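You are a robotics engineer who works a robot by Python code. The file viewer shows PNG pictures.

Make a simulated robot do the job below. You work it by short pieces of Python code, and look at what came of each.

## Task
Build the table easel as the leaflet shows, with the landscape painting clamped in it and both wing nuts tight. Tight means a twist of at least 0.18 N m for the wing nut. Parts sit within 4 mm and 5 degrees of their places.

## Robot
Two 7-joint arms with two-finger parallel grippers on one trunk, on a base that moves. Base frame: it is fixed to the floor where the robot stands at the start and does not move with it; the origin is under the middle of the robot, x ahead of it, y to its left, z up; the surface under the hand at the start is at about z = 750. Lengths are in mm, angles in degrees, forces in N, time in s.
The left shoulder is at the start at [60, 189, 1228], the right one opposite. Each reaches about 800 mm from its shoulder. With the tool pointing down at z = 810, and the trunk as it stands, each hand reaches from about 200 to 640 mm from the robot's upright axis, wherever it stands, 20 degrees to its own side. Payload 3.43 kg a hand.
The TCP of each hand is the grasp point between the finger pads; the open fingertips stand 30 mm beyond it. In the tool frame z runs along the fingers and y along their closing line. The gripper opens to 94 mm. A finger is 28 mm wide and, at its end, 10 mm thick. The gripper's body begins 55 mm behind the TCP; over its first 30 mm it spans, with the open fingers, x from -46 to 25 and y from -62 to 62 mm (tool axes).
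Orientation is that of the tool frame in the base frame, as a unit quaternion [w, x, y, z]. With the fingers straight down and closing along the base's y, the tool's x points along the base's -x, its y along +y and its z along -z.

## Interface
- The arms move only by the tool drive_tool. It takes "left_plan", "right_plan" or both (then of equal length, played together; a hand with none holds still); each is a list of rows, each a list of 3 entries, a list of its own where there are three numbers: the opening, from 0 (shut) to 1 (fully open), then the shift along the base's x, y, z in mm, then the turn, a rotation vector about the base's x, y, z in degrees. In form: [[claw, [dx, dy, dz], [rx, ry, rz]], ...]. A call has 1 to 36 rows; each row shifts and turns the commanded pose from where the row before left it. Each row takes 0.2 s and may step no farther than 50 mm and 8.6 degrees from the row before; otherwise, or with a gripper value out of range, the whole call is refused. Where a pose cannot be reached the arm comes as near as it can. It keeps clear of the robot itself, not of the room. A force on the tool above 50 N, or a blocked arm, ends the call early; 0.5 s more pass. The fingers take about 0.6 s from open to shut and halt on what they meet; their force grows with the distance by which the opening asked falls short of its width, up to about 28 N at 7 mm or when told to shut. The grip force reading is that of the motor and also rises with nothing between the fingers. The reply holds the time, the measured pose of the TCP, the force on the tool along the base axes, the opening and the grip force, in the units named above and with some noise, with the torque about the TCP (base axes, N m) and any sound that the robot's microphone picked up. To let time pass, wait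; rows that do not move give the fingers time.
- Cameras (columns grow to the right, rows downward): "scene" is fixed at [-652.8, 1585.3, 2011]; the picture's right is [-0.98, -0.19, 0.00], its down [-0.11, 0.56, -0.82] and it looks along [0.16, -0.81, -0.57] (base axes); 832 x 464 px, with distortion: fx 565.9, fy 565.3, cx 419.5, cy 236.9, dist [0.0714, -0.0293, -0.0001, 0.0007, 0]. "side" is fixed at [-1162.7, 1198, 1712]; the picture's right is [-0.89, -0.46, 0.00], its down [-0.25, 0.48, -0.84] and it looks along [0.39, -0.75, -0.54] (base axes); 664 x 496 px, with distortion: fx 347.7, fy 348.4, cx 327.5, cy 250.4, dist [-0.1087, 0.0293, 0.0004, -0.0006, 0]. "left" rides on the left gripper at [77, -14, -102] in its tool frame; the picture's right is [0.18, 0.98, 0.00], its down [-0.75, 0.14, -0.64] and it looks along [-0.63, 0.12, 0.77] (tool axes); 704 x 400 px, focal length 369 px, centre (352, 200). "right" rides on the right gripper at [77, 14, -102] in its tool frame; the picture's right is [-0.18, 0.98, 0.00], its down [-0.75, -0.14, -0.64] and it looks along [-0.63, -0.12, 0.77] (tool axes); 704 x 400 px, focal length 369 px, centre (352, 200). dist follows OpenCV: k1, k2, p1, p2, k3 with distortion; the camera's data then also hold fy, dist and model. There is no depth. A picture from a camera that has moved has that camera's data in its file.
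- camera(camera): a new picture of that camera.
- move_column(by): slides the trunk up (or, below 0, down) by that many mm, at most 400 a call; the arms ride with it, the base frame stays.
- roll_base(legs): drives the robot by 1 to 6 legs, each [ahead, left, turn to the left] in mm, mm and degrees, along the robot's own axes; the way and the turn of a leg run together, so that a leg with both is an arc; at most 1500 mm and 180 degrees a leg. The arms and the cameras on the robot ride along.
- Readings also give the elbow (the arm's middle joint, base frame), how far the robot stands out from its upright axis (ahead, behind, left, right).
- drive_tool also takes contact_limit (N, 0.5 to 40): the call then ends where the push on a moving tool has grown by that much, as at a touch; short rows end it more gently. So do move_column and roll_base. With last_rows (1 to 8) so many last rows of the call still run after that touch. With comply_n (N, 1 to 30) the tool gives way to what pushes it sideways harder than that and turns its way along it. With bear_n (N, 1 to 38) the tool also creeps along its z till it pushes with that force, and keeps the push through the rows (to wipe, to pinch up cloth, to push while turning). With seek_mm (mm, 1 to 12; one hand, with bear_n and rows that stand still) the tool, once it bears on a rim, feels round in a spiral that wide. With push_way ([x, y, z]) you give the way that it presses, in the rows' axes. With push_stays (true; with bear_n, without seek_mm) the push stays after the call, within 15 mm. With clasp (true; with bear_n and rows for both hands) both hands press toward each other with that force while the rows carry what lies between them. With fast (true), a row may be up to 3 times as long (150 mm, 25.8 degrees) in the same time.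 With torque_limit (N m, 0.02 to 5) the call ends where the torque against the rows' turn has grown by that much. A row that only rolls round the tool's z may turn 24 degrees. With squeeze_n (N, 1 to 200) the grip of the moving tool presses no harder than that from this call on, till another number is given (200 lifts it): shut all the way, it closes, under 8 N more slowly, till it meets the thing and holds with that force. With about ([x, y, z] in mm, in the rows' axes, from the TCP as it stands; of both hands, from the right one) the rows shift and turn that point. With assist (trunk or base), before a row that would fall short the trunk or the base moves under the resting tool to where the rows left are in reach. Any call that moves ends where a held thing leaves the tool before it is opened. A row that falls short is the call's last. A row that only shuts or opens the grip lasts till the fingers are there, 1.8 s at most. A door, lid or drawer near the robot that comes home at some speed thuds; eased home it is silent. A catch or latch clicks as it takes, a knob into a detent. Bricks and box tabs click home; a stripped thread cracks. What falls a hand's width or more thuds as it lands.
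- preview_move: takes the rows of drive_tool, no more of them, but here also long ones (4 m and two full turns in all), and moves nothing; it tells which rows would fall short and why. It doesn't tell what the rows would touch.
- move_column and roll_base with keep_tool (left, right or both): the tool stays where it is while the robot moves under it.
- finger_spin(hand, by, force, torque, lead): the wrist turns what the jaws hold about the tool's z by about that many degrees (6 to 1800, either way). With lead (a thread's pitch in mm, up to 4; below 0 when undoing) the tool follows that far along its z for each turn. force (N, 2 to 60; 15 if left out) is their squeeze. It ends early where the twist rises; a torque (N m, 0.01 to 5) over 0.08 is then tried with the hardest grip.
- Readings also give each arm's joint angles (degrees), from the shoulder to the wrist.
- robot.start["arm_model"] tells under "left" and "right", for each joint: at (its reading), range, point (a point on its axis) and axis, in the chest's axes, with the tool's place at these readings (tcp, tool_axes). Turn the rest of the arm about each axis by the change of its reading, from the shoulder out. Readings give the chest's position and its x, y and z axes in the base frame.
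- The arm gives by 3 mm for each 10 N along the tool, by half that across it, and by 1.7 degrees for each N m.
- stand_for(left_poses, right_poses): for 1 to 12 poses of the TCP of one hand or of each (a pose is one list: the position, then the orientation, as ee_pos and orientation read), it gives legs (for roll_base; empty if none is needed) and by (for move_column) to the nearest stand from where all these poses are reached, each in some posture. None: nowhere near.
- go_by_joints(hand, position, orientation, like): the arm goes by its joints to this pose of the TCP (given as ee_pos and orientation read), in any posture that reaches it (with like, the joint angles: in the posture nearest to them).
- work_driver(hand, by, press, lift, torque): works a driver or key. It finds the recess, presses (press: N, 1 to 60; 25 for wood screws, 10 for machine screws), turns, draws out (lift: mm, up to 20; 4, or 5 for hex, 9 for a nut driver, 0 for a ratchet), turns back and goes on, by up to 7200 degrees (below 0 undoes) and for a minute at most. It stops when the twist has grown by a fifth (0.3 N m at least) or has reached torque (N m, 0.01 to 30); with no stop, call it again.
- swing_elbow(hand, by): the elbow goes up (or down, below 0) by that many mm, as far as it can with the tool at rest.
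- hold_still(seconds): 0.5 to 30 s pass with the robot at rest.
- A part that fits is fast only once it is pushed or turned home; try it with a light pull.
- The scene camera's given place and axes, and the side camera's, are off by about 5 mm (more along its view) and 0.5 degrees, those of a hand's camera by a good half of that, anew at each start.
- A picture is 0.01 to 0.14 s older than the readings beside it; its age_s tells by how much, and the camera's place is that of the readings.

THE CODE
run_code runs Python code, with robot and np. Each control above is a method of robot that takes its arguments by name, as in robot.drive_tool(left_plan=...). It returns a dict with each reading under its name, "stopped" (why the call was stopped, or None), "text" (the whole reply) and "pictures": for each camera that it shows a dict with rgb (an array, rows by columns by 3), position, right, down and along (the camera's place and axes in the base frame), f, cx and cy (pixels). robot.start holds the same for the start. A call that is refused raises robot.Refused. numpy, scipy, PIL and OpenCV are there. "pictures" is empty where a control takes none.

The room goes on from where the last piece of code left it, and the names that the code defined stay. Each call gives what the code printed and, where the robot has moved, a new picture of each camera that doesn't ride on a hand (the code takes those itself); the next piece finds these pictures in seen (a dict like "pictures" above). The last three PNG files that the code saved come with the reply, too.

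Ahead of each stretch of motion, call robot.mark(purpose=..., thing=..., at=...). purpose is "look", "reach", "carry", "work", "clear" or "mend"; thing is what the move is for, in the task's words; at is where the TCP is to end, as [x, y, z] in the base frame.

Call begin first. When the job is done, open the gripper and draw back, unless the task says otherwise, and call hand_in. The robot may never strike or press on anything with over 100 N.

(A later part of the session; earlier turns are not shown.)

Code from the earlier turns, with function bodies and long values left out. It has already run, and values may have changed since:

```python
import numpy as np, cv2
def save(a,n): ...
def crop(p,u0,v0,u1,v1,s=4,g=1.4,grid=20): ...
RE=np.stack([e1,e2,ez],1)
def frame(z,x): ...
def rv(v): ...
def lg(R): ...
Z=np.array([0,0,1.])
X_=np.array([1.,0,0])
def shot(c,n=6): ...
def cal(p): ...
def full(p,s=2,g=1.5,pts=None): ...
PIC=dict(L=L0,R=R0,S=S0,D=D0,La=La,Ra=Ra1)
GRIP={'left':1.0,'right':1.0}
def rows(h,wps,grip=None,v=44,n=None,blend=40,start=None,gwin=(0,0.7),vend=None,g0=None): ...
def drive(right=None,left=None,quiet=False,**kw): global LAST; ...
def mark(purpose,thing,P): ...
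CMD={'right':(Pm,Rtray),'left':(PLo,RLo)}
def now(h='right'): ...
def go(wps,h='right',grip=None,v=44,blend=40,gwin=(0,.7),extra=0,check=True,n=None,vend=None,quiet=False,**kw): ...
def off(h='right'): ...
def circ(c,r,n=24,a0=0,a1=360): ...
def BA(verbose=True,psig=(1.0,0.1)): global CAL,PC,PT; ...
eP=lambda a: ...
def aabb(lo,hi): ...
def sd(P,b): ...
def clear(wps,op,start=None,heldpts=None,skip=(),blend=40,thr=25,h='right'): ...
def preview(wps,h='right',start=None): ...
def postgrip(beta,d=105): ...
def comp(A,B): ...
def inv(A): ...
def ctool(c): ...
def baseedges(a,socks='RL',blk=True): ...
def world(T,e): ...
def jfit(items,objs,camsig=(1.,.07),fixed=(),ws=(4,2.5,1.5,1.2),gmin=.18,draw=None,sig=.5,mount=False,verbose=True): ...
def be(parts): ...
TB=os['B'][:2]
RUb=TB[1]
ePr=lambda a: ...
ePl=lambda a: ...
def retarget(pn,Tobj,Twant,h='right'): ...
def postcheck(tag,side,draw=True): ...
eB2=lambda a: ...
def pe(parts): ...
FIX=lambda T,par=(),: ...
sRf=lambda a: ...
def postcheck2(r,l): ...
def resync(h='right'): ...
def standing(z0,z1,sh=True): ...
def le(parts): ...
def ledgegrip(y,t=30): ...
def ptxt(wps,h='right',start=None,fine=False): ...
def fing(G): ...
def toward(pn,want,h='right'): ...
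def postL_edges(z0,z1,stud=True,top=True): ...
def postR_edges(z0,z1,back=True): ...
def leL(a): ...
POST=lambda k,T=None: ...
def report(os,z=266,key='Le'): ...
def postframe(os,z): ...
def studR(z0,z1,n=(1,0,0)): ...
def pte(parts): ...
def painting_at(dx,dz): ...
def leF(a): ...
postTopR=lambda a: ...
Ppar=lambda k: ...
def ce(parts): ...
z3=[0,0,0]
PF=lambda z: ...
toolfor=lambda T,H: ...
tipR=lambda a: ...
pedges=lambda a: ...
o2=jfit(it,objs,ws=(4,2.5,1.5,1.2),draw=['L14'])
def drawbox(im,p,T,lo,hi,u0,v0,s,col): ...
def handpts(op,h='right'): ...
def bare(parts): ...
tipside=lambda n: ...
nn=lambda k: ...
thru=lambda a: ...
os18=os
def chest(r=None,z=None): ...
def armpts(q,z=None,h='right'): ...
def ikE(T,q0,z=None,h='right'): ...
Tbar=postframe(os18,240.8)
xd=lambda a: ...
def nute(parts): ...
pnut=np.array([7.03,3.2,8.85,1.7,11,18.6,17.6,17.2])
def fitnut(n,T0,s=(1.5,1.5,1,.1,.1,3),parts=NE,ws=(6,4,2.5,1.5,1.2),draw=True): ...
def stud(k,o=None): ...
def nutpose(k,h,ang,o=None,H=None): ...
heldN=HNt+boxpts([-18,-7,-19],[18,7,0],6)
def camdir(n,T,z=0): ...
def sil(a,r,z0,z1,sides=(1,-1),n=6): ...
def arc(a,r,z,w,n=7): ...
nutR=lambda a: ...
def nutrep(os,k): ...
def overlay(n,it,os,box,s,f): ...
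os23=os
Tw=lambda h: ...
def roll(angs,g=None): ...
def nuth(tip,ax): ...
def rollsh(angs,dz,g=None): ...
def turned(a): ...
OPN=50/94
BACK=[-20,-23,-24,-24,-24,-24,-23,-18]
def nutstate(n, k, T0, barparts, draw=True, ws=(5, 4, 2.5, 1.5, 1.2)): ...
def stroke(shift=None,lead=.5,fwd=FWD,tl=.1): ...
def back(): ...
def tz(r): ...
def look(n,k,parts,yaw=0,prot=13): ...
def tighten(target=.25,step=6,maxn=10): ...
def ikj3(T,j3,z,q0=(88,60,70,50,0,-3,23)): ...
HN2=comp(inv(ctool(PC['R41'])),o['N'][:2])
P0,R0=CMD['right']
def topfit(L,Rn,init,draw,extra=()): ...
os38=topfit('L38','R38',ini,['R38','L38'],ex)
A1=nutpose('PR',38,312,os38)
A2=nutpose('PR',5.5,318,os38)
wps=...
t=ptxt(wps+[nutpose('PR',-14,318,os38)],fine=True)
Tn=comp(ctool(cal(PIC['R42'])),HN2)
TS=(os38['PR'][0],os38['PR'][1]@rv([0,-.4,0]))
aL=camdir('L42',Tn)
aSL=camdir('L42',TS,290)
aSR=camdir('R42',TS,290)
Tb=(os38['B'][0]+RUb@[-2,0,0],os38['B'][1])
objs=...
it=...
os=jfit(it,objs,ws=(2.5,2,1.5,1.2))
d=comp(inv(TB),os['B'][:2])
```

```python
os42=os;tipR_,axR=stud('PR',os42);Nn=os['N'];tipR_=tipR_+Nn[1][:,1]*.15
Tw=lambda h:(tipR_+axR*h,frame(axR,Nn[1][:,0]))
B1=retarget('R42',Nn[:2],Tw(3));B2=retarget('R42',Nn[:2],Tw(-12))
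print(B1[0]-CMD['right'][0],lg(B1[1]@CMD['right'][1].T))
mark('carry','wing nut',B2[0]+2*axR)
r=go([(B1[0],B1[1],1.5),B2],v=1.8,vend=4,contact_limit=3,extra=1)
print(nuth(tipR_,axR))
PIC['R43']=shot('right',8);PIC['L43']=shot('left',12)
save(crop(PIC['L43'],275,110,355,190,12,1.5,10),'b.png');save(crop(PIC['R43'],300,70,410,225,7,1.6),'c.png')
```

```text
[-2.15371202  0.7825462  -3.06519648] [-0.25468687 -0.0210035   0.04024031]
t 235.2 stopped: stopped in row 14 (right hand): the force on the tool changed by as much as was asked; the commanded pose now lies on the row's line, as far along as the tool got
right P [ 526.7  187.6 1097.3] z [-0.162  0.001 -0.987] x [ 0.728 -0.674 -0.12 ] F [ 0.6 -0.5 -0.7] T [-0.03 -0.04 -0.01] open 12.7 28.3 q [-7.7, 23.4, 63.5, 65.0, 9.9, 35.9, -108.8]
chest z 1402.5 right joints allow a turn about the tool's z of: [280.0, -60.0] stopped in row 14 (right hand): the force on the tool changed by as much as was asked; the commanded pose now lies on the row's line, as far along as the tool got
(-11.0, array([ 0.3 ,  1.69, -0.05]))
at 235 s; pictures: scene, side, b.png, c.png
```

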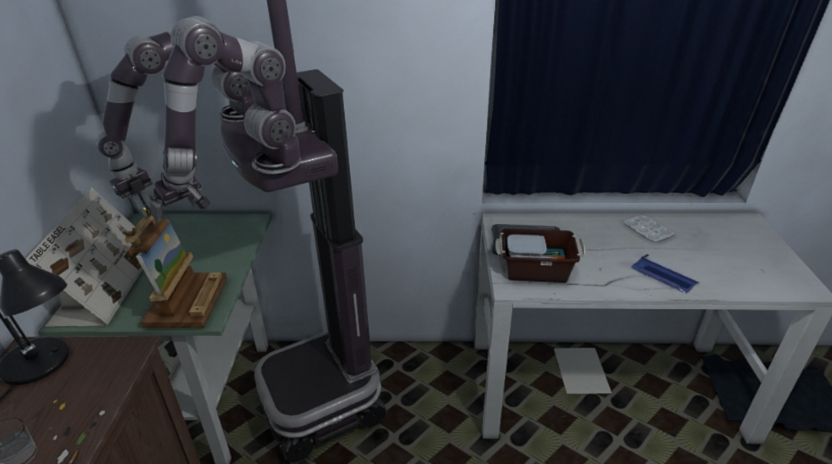

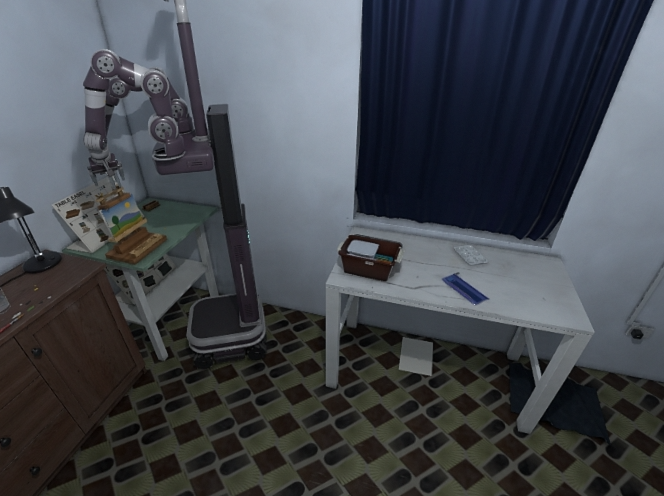

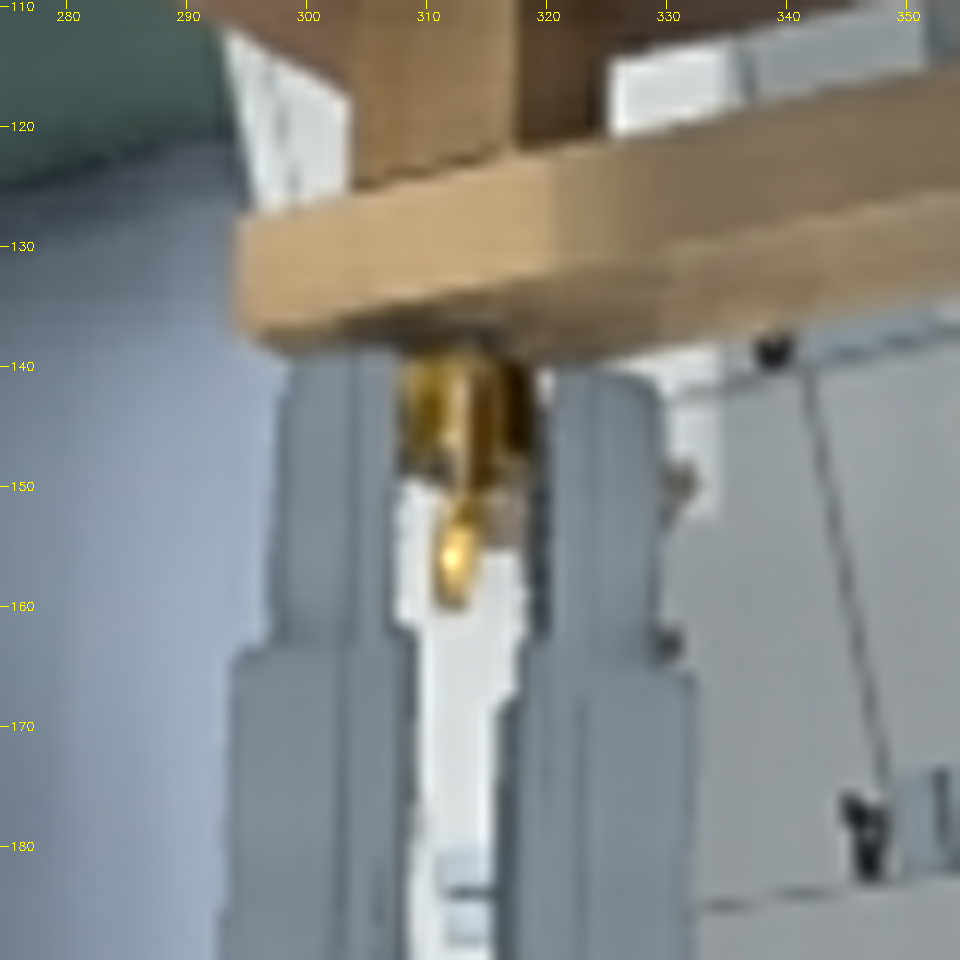

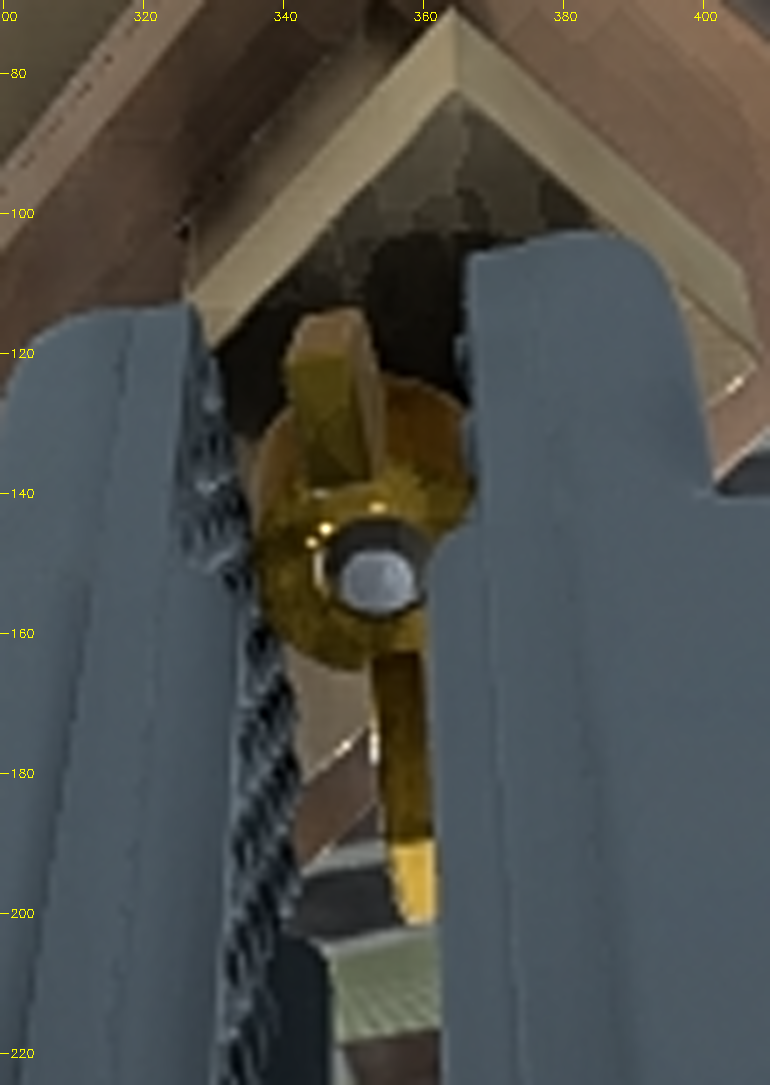

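```python
CMD['right']=(now('right')[0],B2[1]);off()
mark('work','wing nut',CMD['right'][0]-axR)
angs=[0,12,20]+[23]*10+[8]
r=drive(right=roll(angs)+roll([0]),bear_n=3,torque_limit=.12)
turned(sum(angs));print(sum(angs),nuth(tipR_,axR))
PIC['R44']=shot('right',8);PIC['L44']=shot('left',12)
save(np.hstack([crop(PIC[k],320,100,390,210,9,1.7) for k in('R43','R44')]),'c.png')
```

```text
now [ 526.88  188.83 1096.98] off [0. 0. 0.] [ 0.47 -0.05  0.04]
t 238.4 stopped: None
right P [ 527.6  188.8 1098.1] z [-0.171 -0.004 -0.985] x [ 0.667  0.736 -0.119] F [1.5 0.8 3.1] T [ 0.03 -0.02  0.05] open 12.7 28.2 q [-7.9, 32.4, 45.7, 79.3, 11.1, 30.9, 160.2]
chest z 1402.6 right joints allow a turn about the tool's z of: [10.0, -330.0]
270 (-11.04, array([-1.24,  0.34,  0.19]))
at 238 s; pictures: scene, side, c.png
```

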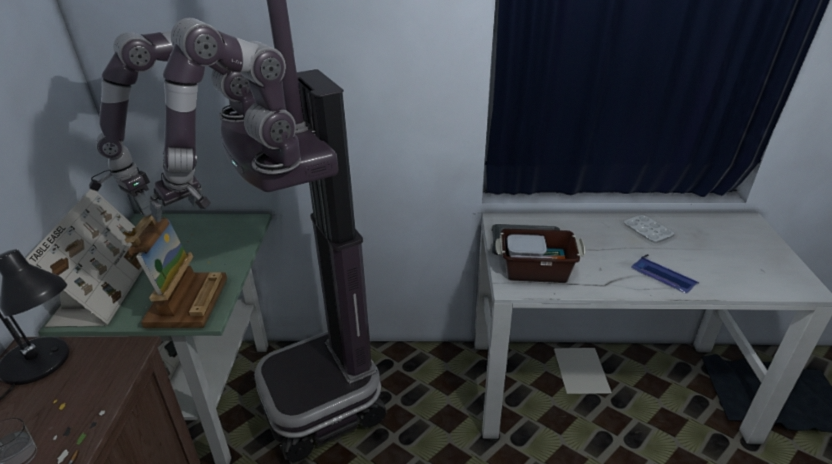

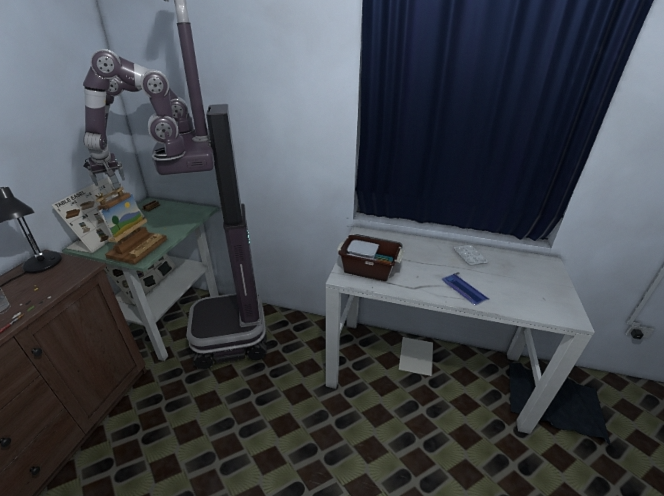

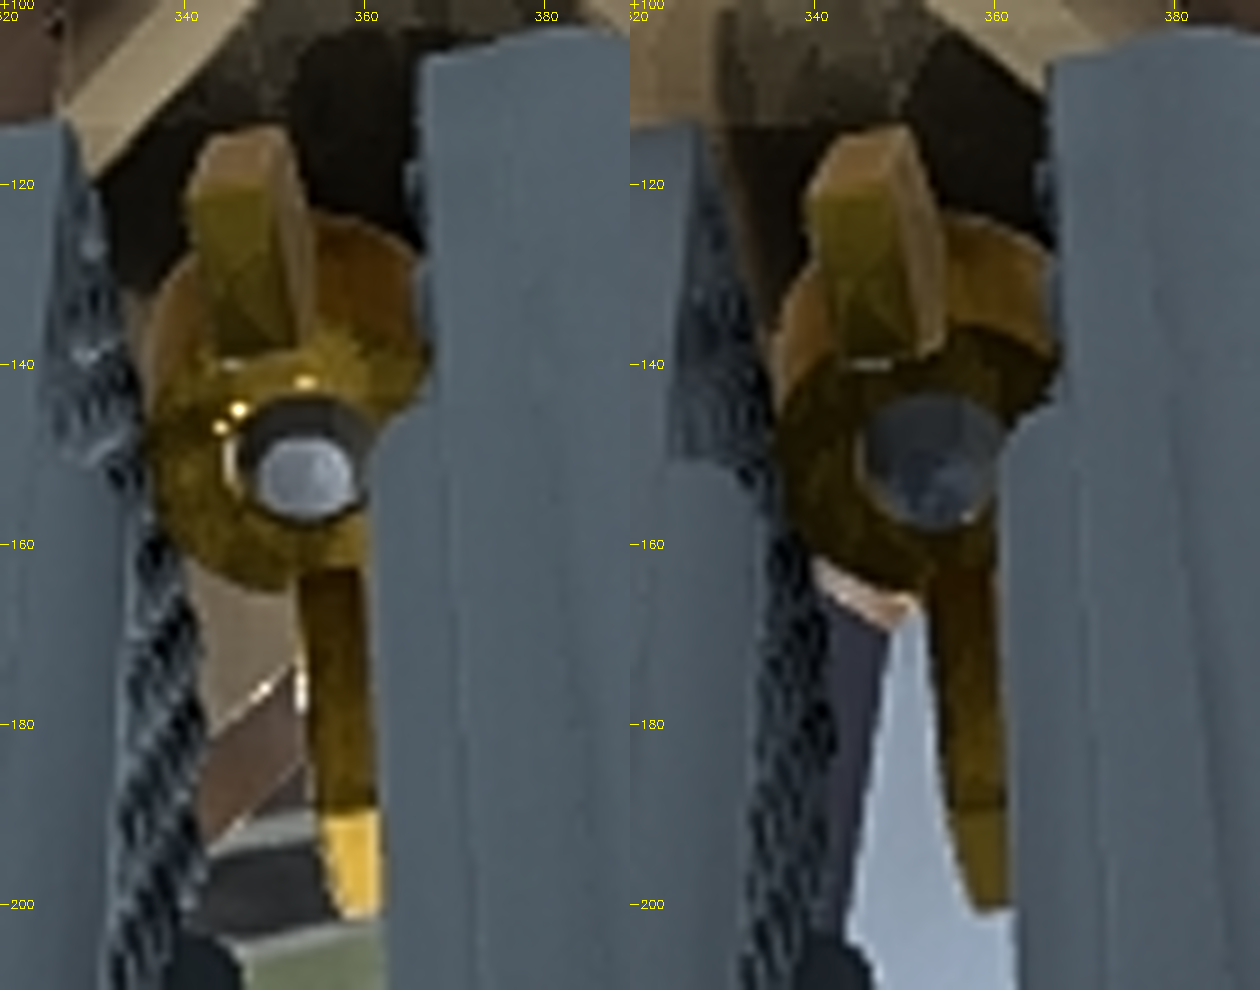

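```python
CMD['right']=(now('right')[0],CMD['right'][1]);P0,R0=CMD['right']
foot=os42['PR'][0];Rr=rv(RUb[:,1]*1.05)
T1=(foot+Rr@(P0-foot),rv(RUb[:,1]*.8)@R0);print(T1[0]-P0)
mark('mend','top bar',T1[0])
r=go([T1],n=8,contact_limit=3,extra=2);print(r.get('right_mean force'))
PIC['R45']=shot('right',8);PIC['L45']=shot('left',12)
save(np.vstack([crop(PIC[k],265,40,445,160,6,1.5) for k in('L44','L45')]),'b.png');save(full(PIC['R45']),'a.png')
def baryaw(L,Rn,T0,rparts):
    it=[(L,'B',bare('front=-40:45 fbot=-73:40 eLb vL')),(L,'C',ce('front=-78:80 fbot=-78:80 eL')),(L,'Pa',pedges),(L,'PL',postL_edges(252,262,stud=False,top=False)),(L,'PR',postR_edges(252,260,back=False))]
    if Rn: it+=[(Rn,'B',bare(rparts))]
    o=jfit(it,{'B':dict(T=T0,s=[2,1,.5,.15,.5,2],par=os18['B'][2],ps=[.03,.03,.1,.1]),'C':dict(T=o2['C'][:2],s=[2,1,.5,.2,.5,2],par=o2['C'][2],ps=[.05]*8),'Pa':dict(T=o2['Pa'][:2],s=[2,1,.5,.2,.5,2]),
      'PL':dict(T=os23['PL'][:2],s=[.15,.15,.2,.3,.15,1],par=[8,10,265.3,293],ps=[.1,.1,.5,.3]),'PR':dict(T=os18['PR'][:2],s=[.15,.15,.2,.3,.8,1],par=[8,10,265.3,293],ps=[.1,.1,.5,.3])},ws=(6,5,4,2.5,1.5,1.2),verbose=False,draw=[Rn] if Rn else None)
    for k in('B','C','Pa'): d=comp(inv(TB),o[k][:2]);print(k,d[0].round(2),lg(d[1]).round(2))
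    print('tips',[(RUb.T@(stud(k,o)[0]-TB[0])).round(1) for k in('PR','PL')]);return o
baryaw('L44',None,os42['B'][:2],None);o=baryaw('L45',None,Tbar,None)
```

```text
[ 5.6702883  -0.02270801 -0.93024825]
t 240.0 stopped: stopped in row 5 (right hand): the force on the tool changed by as much as was asked; the commanded pose now lies on the row's line, as far along as the tool got
right P [ 526.2  188.9 1096.2] z [-0.17  -0.006 -0.985] x [ 0.664  0.738 -0.119] F [0.7 0.4 1.8] T [ 0.04  0.01 -0.02] open 12.7 28.4 q [-7.7, 32.6, 45.6, 79.1, 11.0, 31.0, 160.0]
chest z 1402.6 right joints allow a turn about the tool's z of: [10.0, -330.0] stopped in row 5 (right hand): the force on the tool changed by as much as was asked; the commanded pose now lies on the row's line, as far along as the tool got
None
B [1.3400e+00 1.4000e-01 2.3973e+02] [-0.2   0.77 -2.98]
C [  0.93  -0.55 206.03] [ 0.03  0.81 -2.35]
Pa [-16.75   0.43 191.86] [ 0.01  0.32 -1.02]
tips [array([ -1.5, -55.6, 253.9]), array([  2.7,  55. , 253.8])]
B [  2.22   0.25 240.44] [-0.03  0.45 -3.24]
C [  2.01  -1.02 206.24] [ 0.04  0.97 -2.16]
Pa [-1.5750e+01  5.0000e-02  1.9197e+02] [ 0.04  0.34 -1.16]
tips [array([ -1.4, -55.5, 253.9]), array([  2.7,  55. , 253.8])]
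at 240 s; pictures: scene, side, b.png, a.png
```

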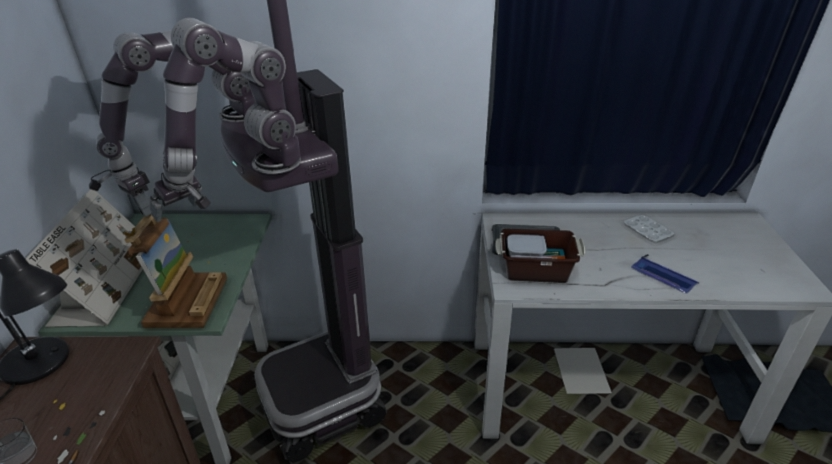

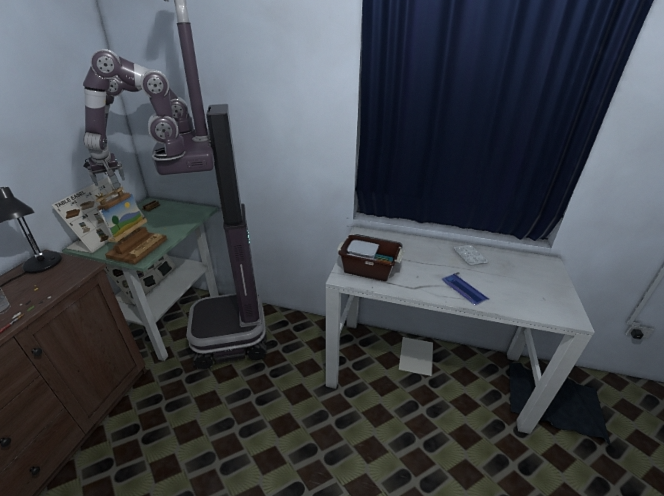

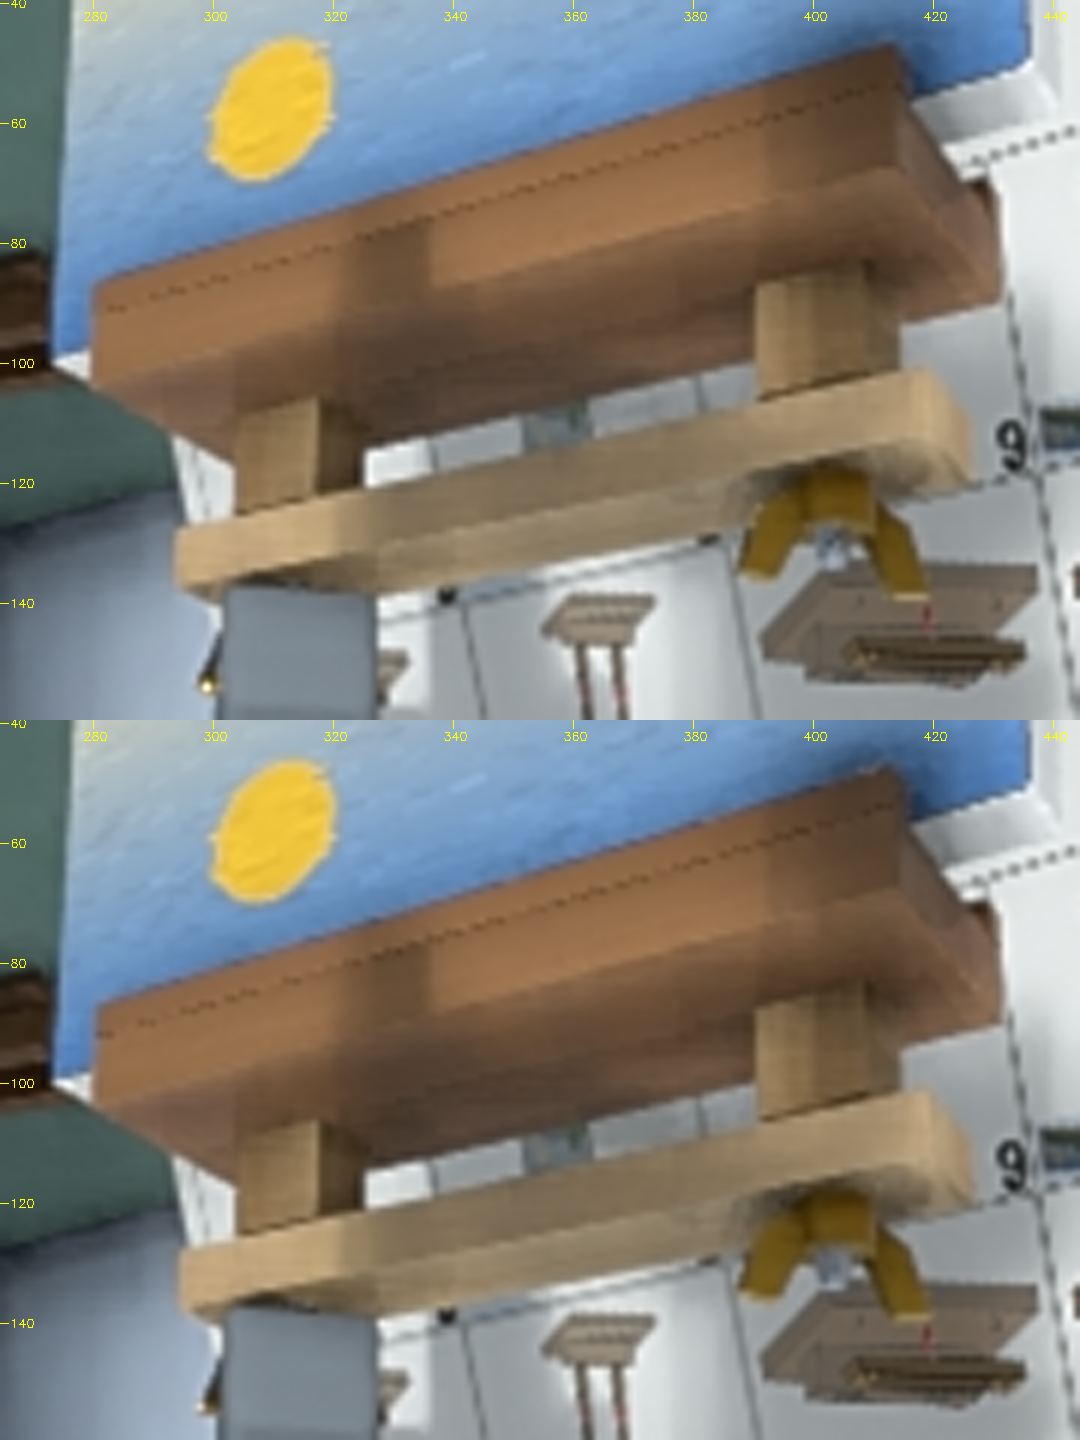

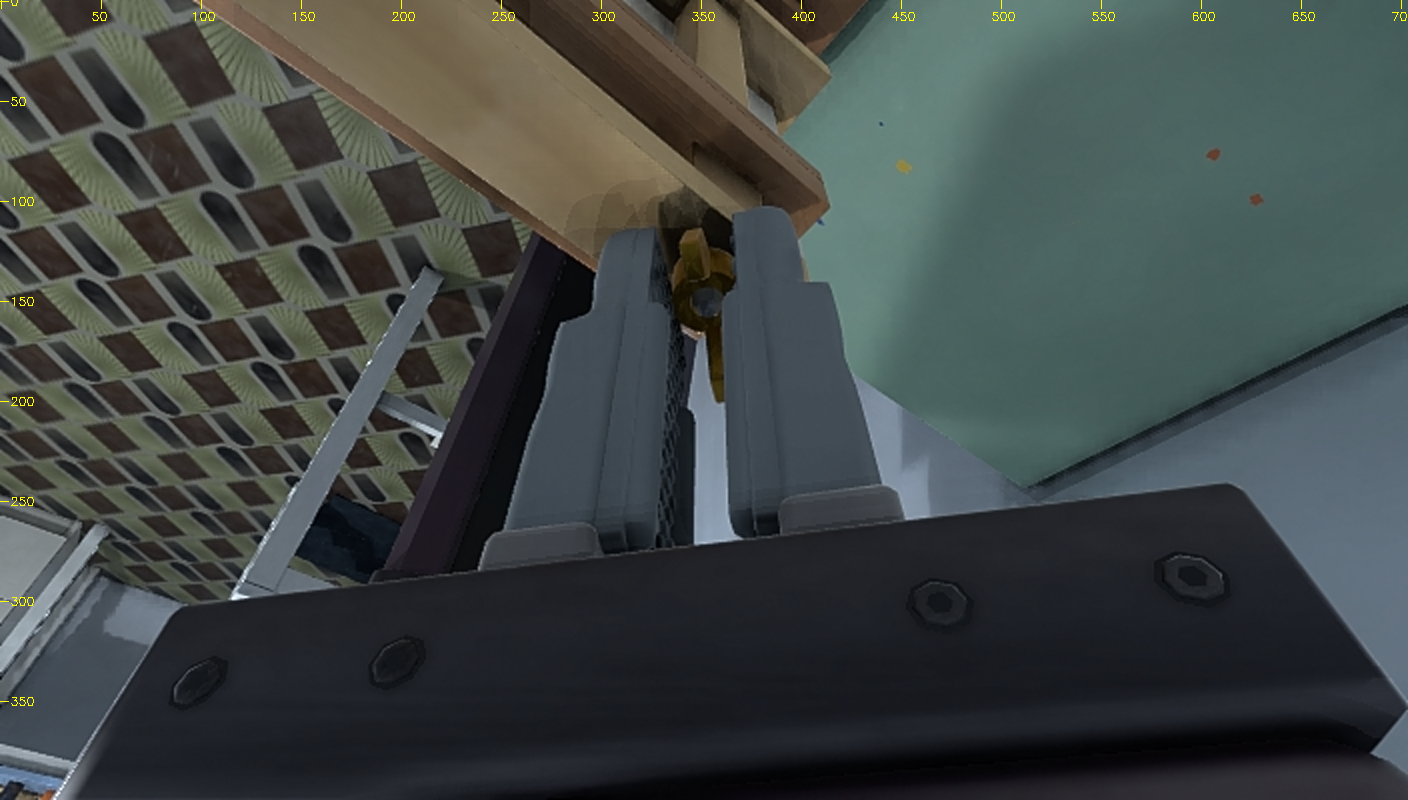

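```python
CMD['right']=now('right');P0,R0=CMD['right'];xb=RUb[:,0];zt=R0[:,2]
mark('mend','top bar',P0+5*xb)
def nudge(dx,dz,rot=0,n=4):
    d=(xb*dx+zt*dz)/n
    r=drive(right=[[GRIP['right'],(RE@d).tolist(),(RE@RUb[:,1]*rot/n).tolist()]]*n+[[GRIP['right'],z3,z3]]*3,quiet=True)
    CMD['right']=(CMD['right'][0]+d*n,rv(RUb[:,1]*rot)@CMD['right'][1])
    print('F in B',(RUb.T@RE.T@np.array(r['right_mean force'])).round(1),'T',(RUb.T@RE.T@np.array(r['right_torque'])).round(2),r['stopped'],r['right_joint angles']);return r
r=nudge(2.5,1.2,.25)
PIC['R46']=shot('right',8);PIC['L46']=shot('left',12);PIC['S46']=shot('scene',6)
save(np.vstack([crop(PIC[k],265,40,445,160,6,1.5) for k in('L45','L46')]),'b.png');save(np.vstack([crop(PIC[k],100,0,550,260,2,1.6) for k in('R45','R46')]),'a.png')
o=baryaw('L46',None,Tbar,None)
```

```text
F in B [-0.7 -0.6  5.1] T [-0.02  0.08  0.03] None [-7.4, 33.6, 45.0, 78.1, 11.1, 32.3, 159.6]
B [  2.41   0.42 240.44] [-0.02  0.45 -2.22]
C [  2.53  -1.02 206.29] [ 0.08  1.12 -1.66]
Pa [-1.5390e+01 -5.0000e-02  1.9199e+02] [ 0.02  0.49 -0.86]
tips [array([  0.9, -55.6, 253.9]), array([  2.8,  55.2, 253.8])]
at 242 s; pictures: scene, side, b.png, a.png
```

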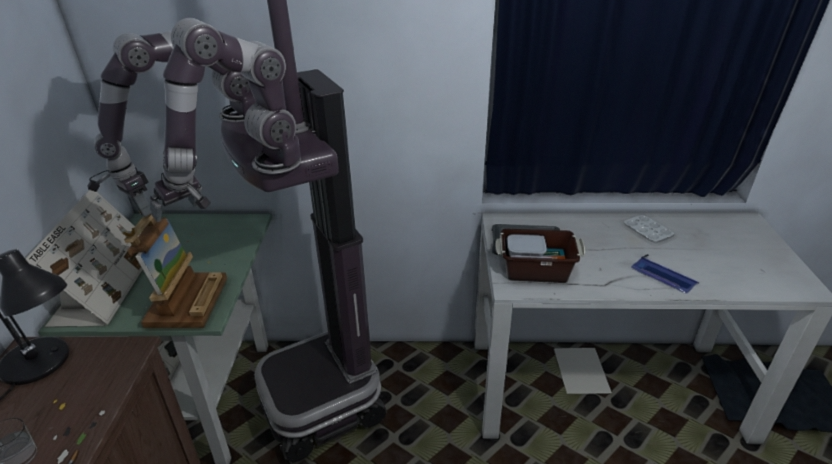

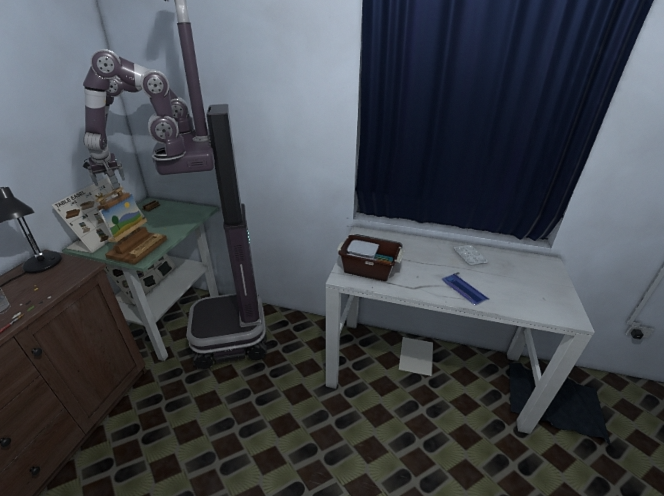

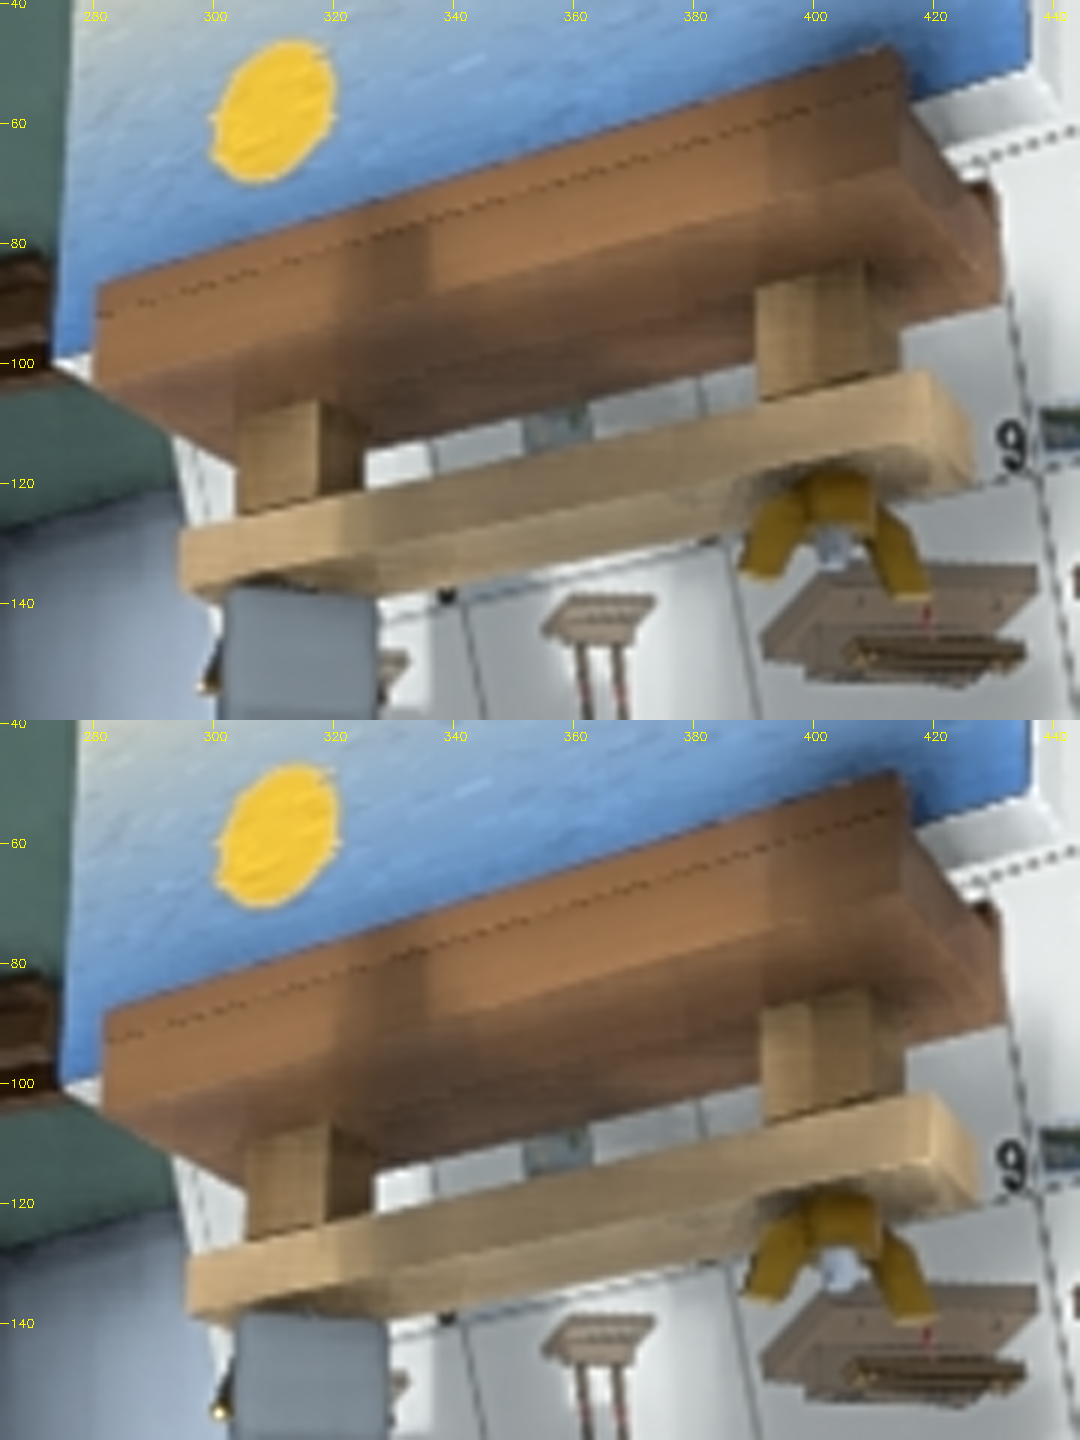

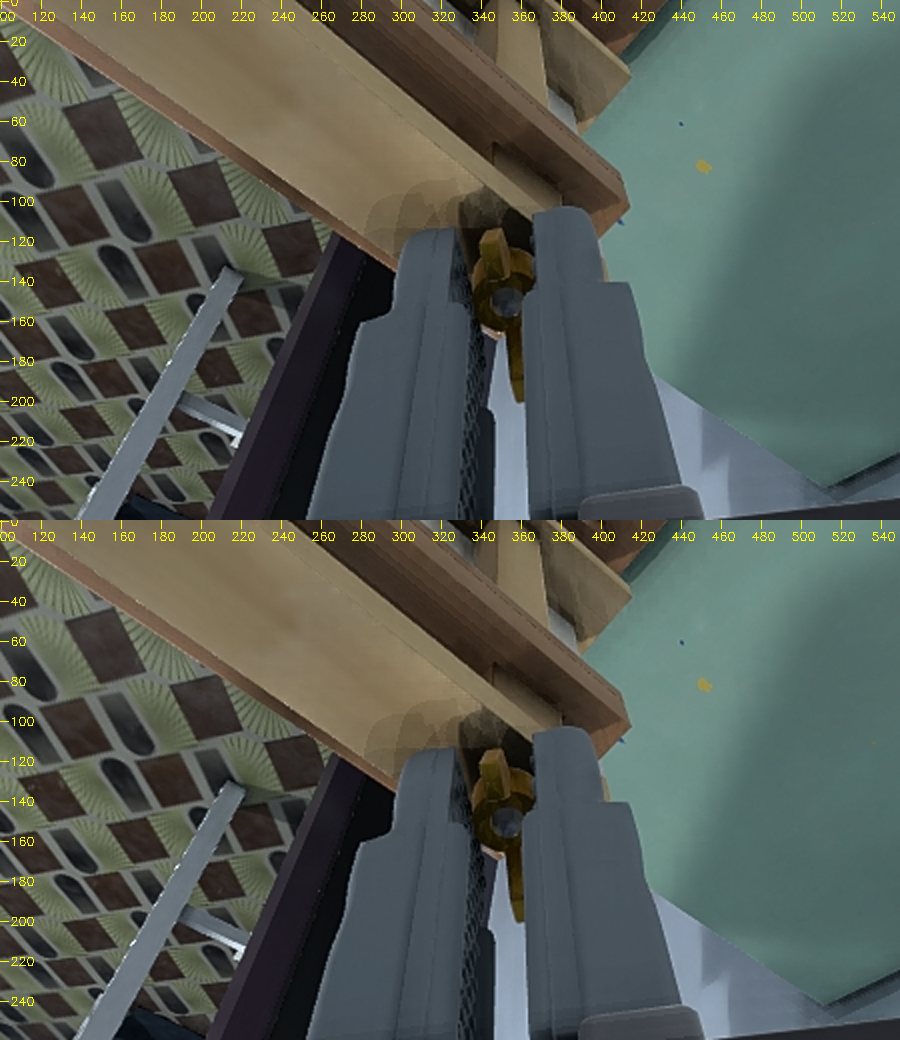

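```python
r=nudge(2.6,-.6,.3)
PIC['R47']=shot('right',8);PIC['L47']=shot('left',12)
save(np.vstack([crop(PIC[k],265,40,445,160,6,1.5) for k in('L46','L47')]),'b.png')
o=baryaw('L47',None,Tbar,None)
o=baryaw('L47','R47',Tbar,'back=-35:20 front=-35:30')
```

```text
F in B [-1.7  0.2  5.2] T [-0.01  0.08  0.01] None [-7.1, 34.0, 44.7, 77.6, 11.2, 32.8, 159.3]
B [  2.52   0.37 240.47] [-0.02  0.49 -1.67]
C [  2.8   -0.82 206.27] [ 0.07  1.13 -1.1 ]
Pa [-1.4890e+01 -1.3000e-01  1.9203e+02] [ 0.03  0.46 -0.68]
tips [array([  1.3, -55.2, 253.9]), array([  2.7,  55. , 253.8])]
B [3.2300e+00 1.0000e-01 2.4021e+02] [-0.09  0.33 -2.01]
C [  2.89  -0.78 206.28] [ 0.07  1.14 -1.12]
Pa [-1.4790e+01 -7.0000e-02  1.9202e+02] [ 0.04  0.46 -0.7 ]
tips [array([  1.5, -55.2, 253.9]), array([  2.7,  55.1, 253.8])]
at 243 s; pictures: scene, side, b.png, e0.png
```

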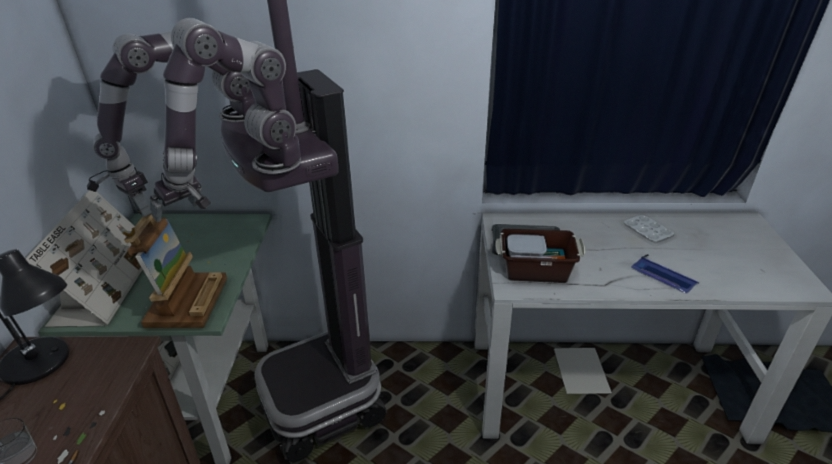

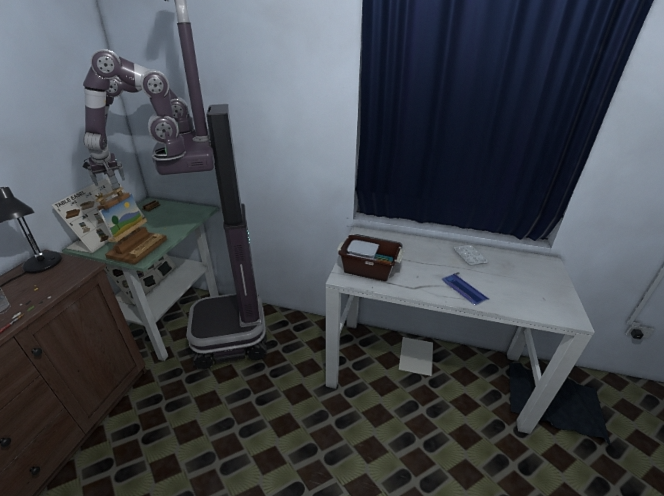

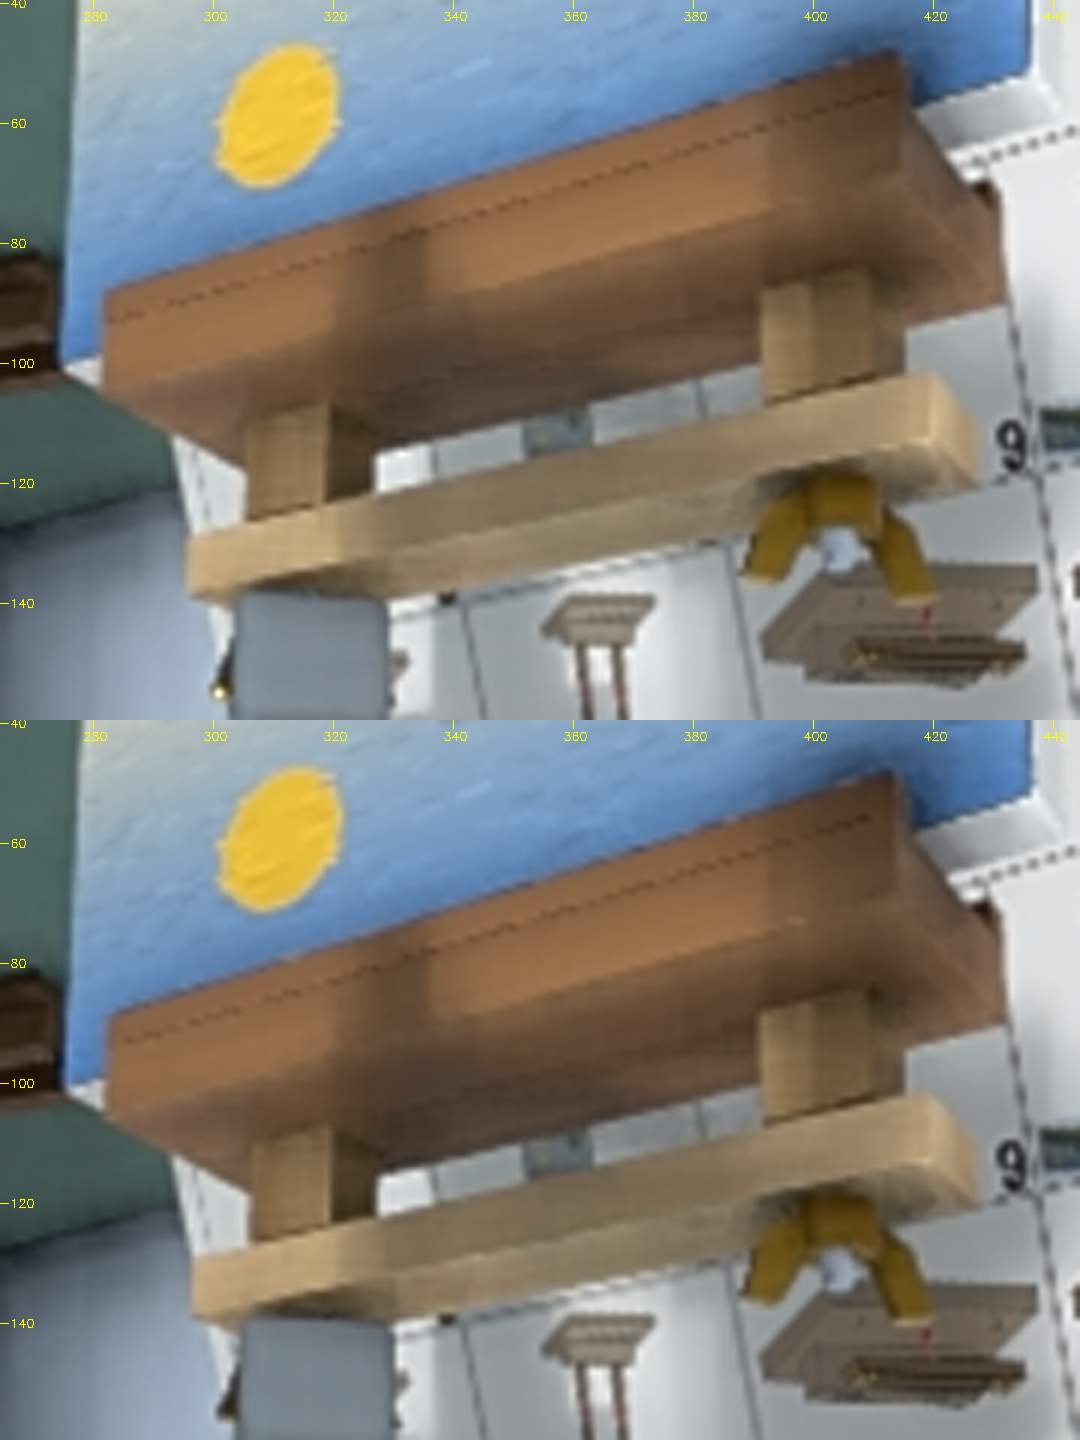

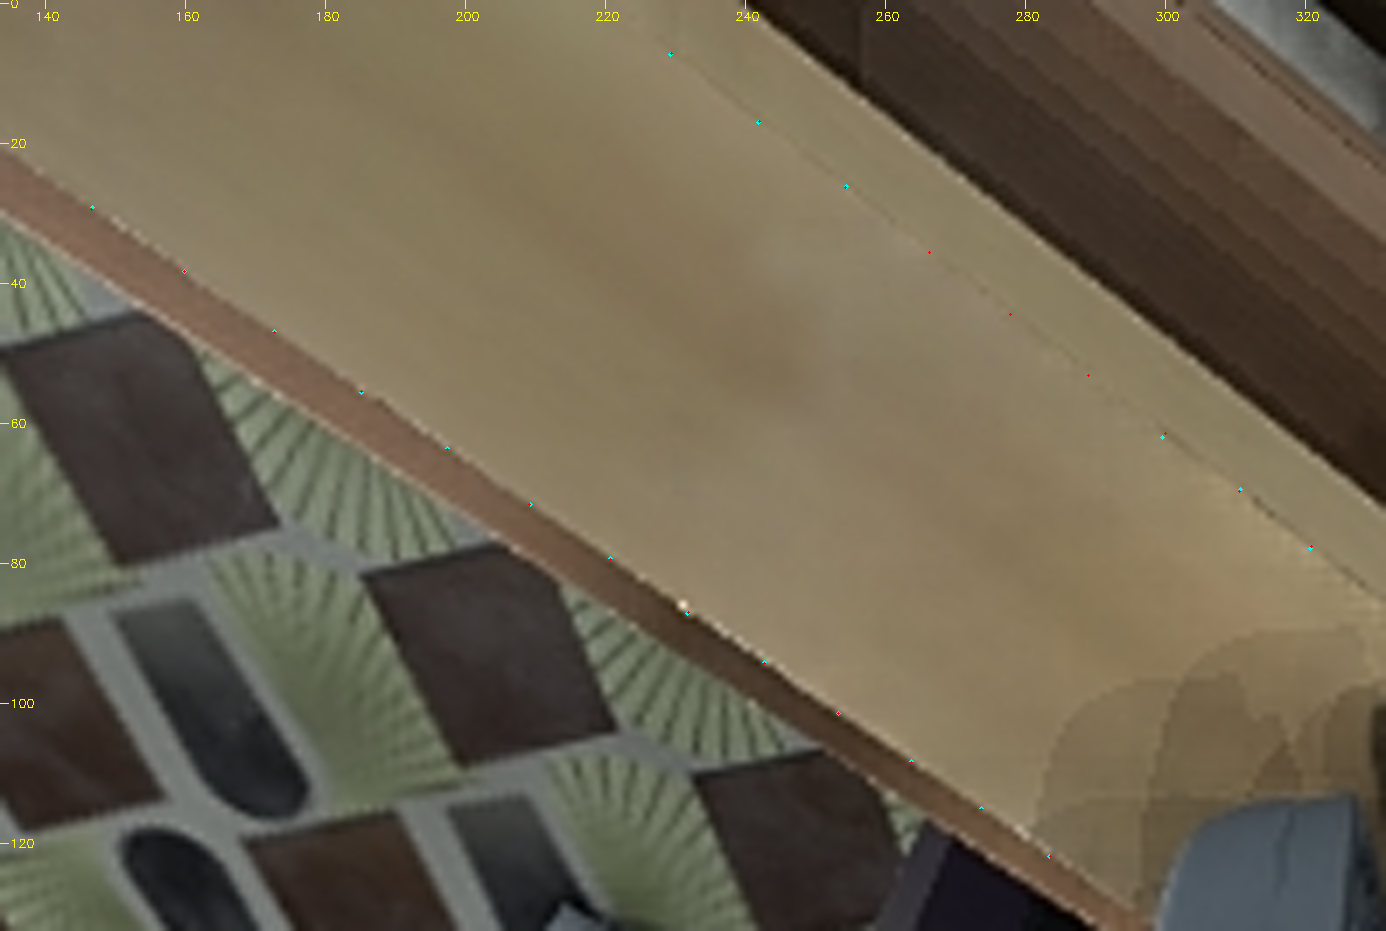

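```python
def look2(n,yaw=0,prot=11):
    PIC[n]=shot('right',5)
    T0=comp(ctool(cal(PIC[n])),(np.array([.3,.5,32]),rv([0,0,yaw])@np.diag([1.,-1,-1])))
    def fn(a): return np.vstack([nute('top=25:155 top=205:335 wp wm')(a[:8]),arc(-45+yaw,a[0],0,25,5),circ([0,0,a[8]],2.0,16)])
    o=jfit([(n,'N',fn)],{'N':dict(T=T0,s=[2,2,.7,.4,.4,8],par=list(pnut)+[prot],ps=[.03,.05,.02,.1,.1,.1,.1,.1,1.])},camsig=(.01,.001),ws=(6,5,4,2.5,1.5,1.2),draw=[n],verbose=False)
    d=comp(inv(ctool(PC[n])),o['N'][:2]);yw=np.degrees(np.arctan2(d[1][1,0],d[1][0,0]))
    print('nut in tool',d[0].round(2),'yaw',yw.round(1),'tip over nut bottom',o['N'][2][8].round(2));return d[0],yw,o['N'][2][8]
mark('work','wing nut',CMD['right'][0]+2*CMD['right'][1][:,2])
r=drive(right=[[OPN,z3,z3]]+rollsh(BACK,-1.7,OPN))
turned(-180)
pp,yw,pr=look2('R48',0,10.9)
PIC['L48']=shot('left',10);o=baryaw('L48',None,Tbar,None)
save(full(PIC['R48']),'a.png');look2 and None
```

```text
t 246.0 stopped: None
right P [ 534.6  187.6 1097.6] z [-0.17  -0.    -0.985] x [-0.662 -0.741  0.115] F [ 0.2 -0.6 -0.1] T [ 0.01 -0.   -0.02] open 49.9 0.0 q [-6.9, 30.1, 52.0, 72.5, 10.7, 33.8, -20.6]
chest z 1403.0 right joints allow a turn about the tool's z of: [190.0, -150.0]
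nut in tool [-0.48 -0.67 31.89] yaw 1.3 tip over nut bottom 10.23
B [  2.34   0.28 240.47] [ 0.01  0.44 -1.27]
C [  2.81  -0.64 206.23] [ 0.06  1.06 -0.87]
Pa [-1.4840e+01 -1.0000e-01  1.9203e+02] [ 0.03  0.48 -0.72]
tips [array([  1. , -55.3, 253.9]), array([  2.5,  54.8, 253.8])]
at 246 s; pictures: scene, side, e0.png, a.png
```

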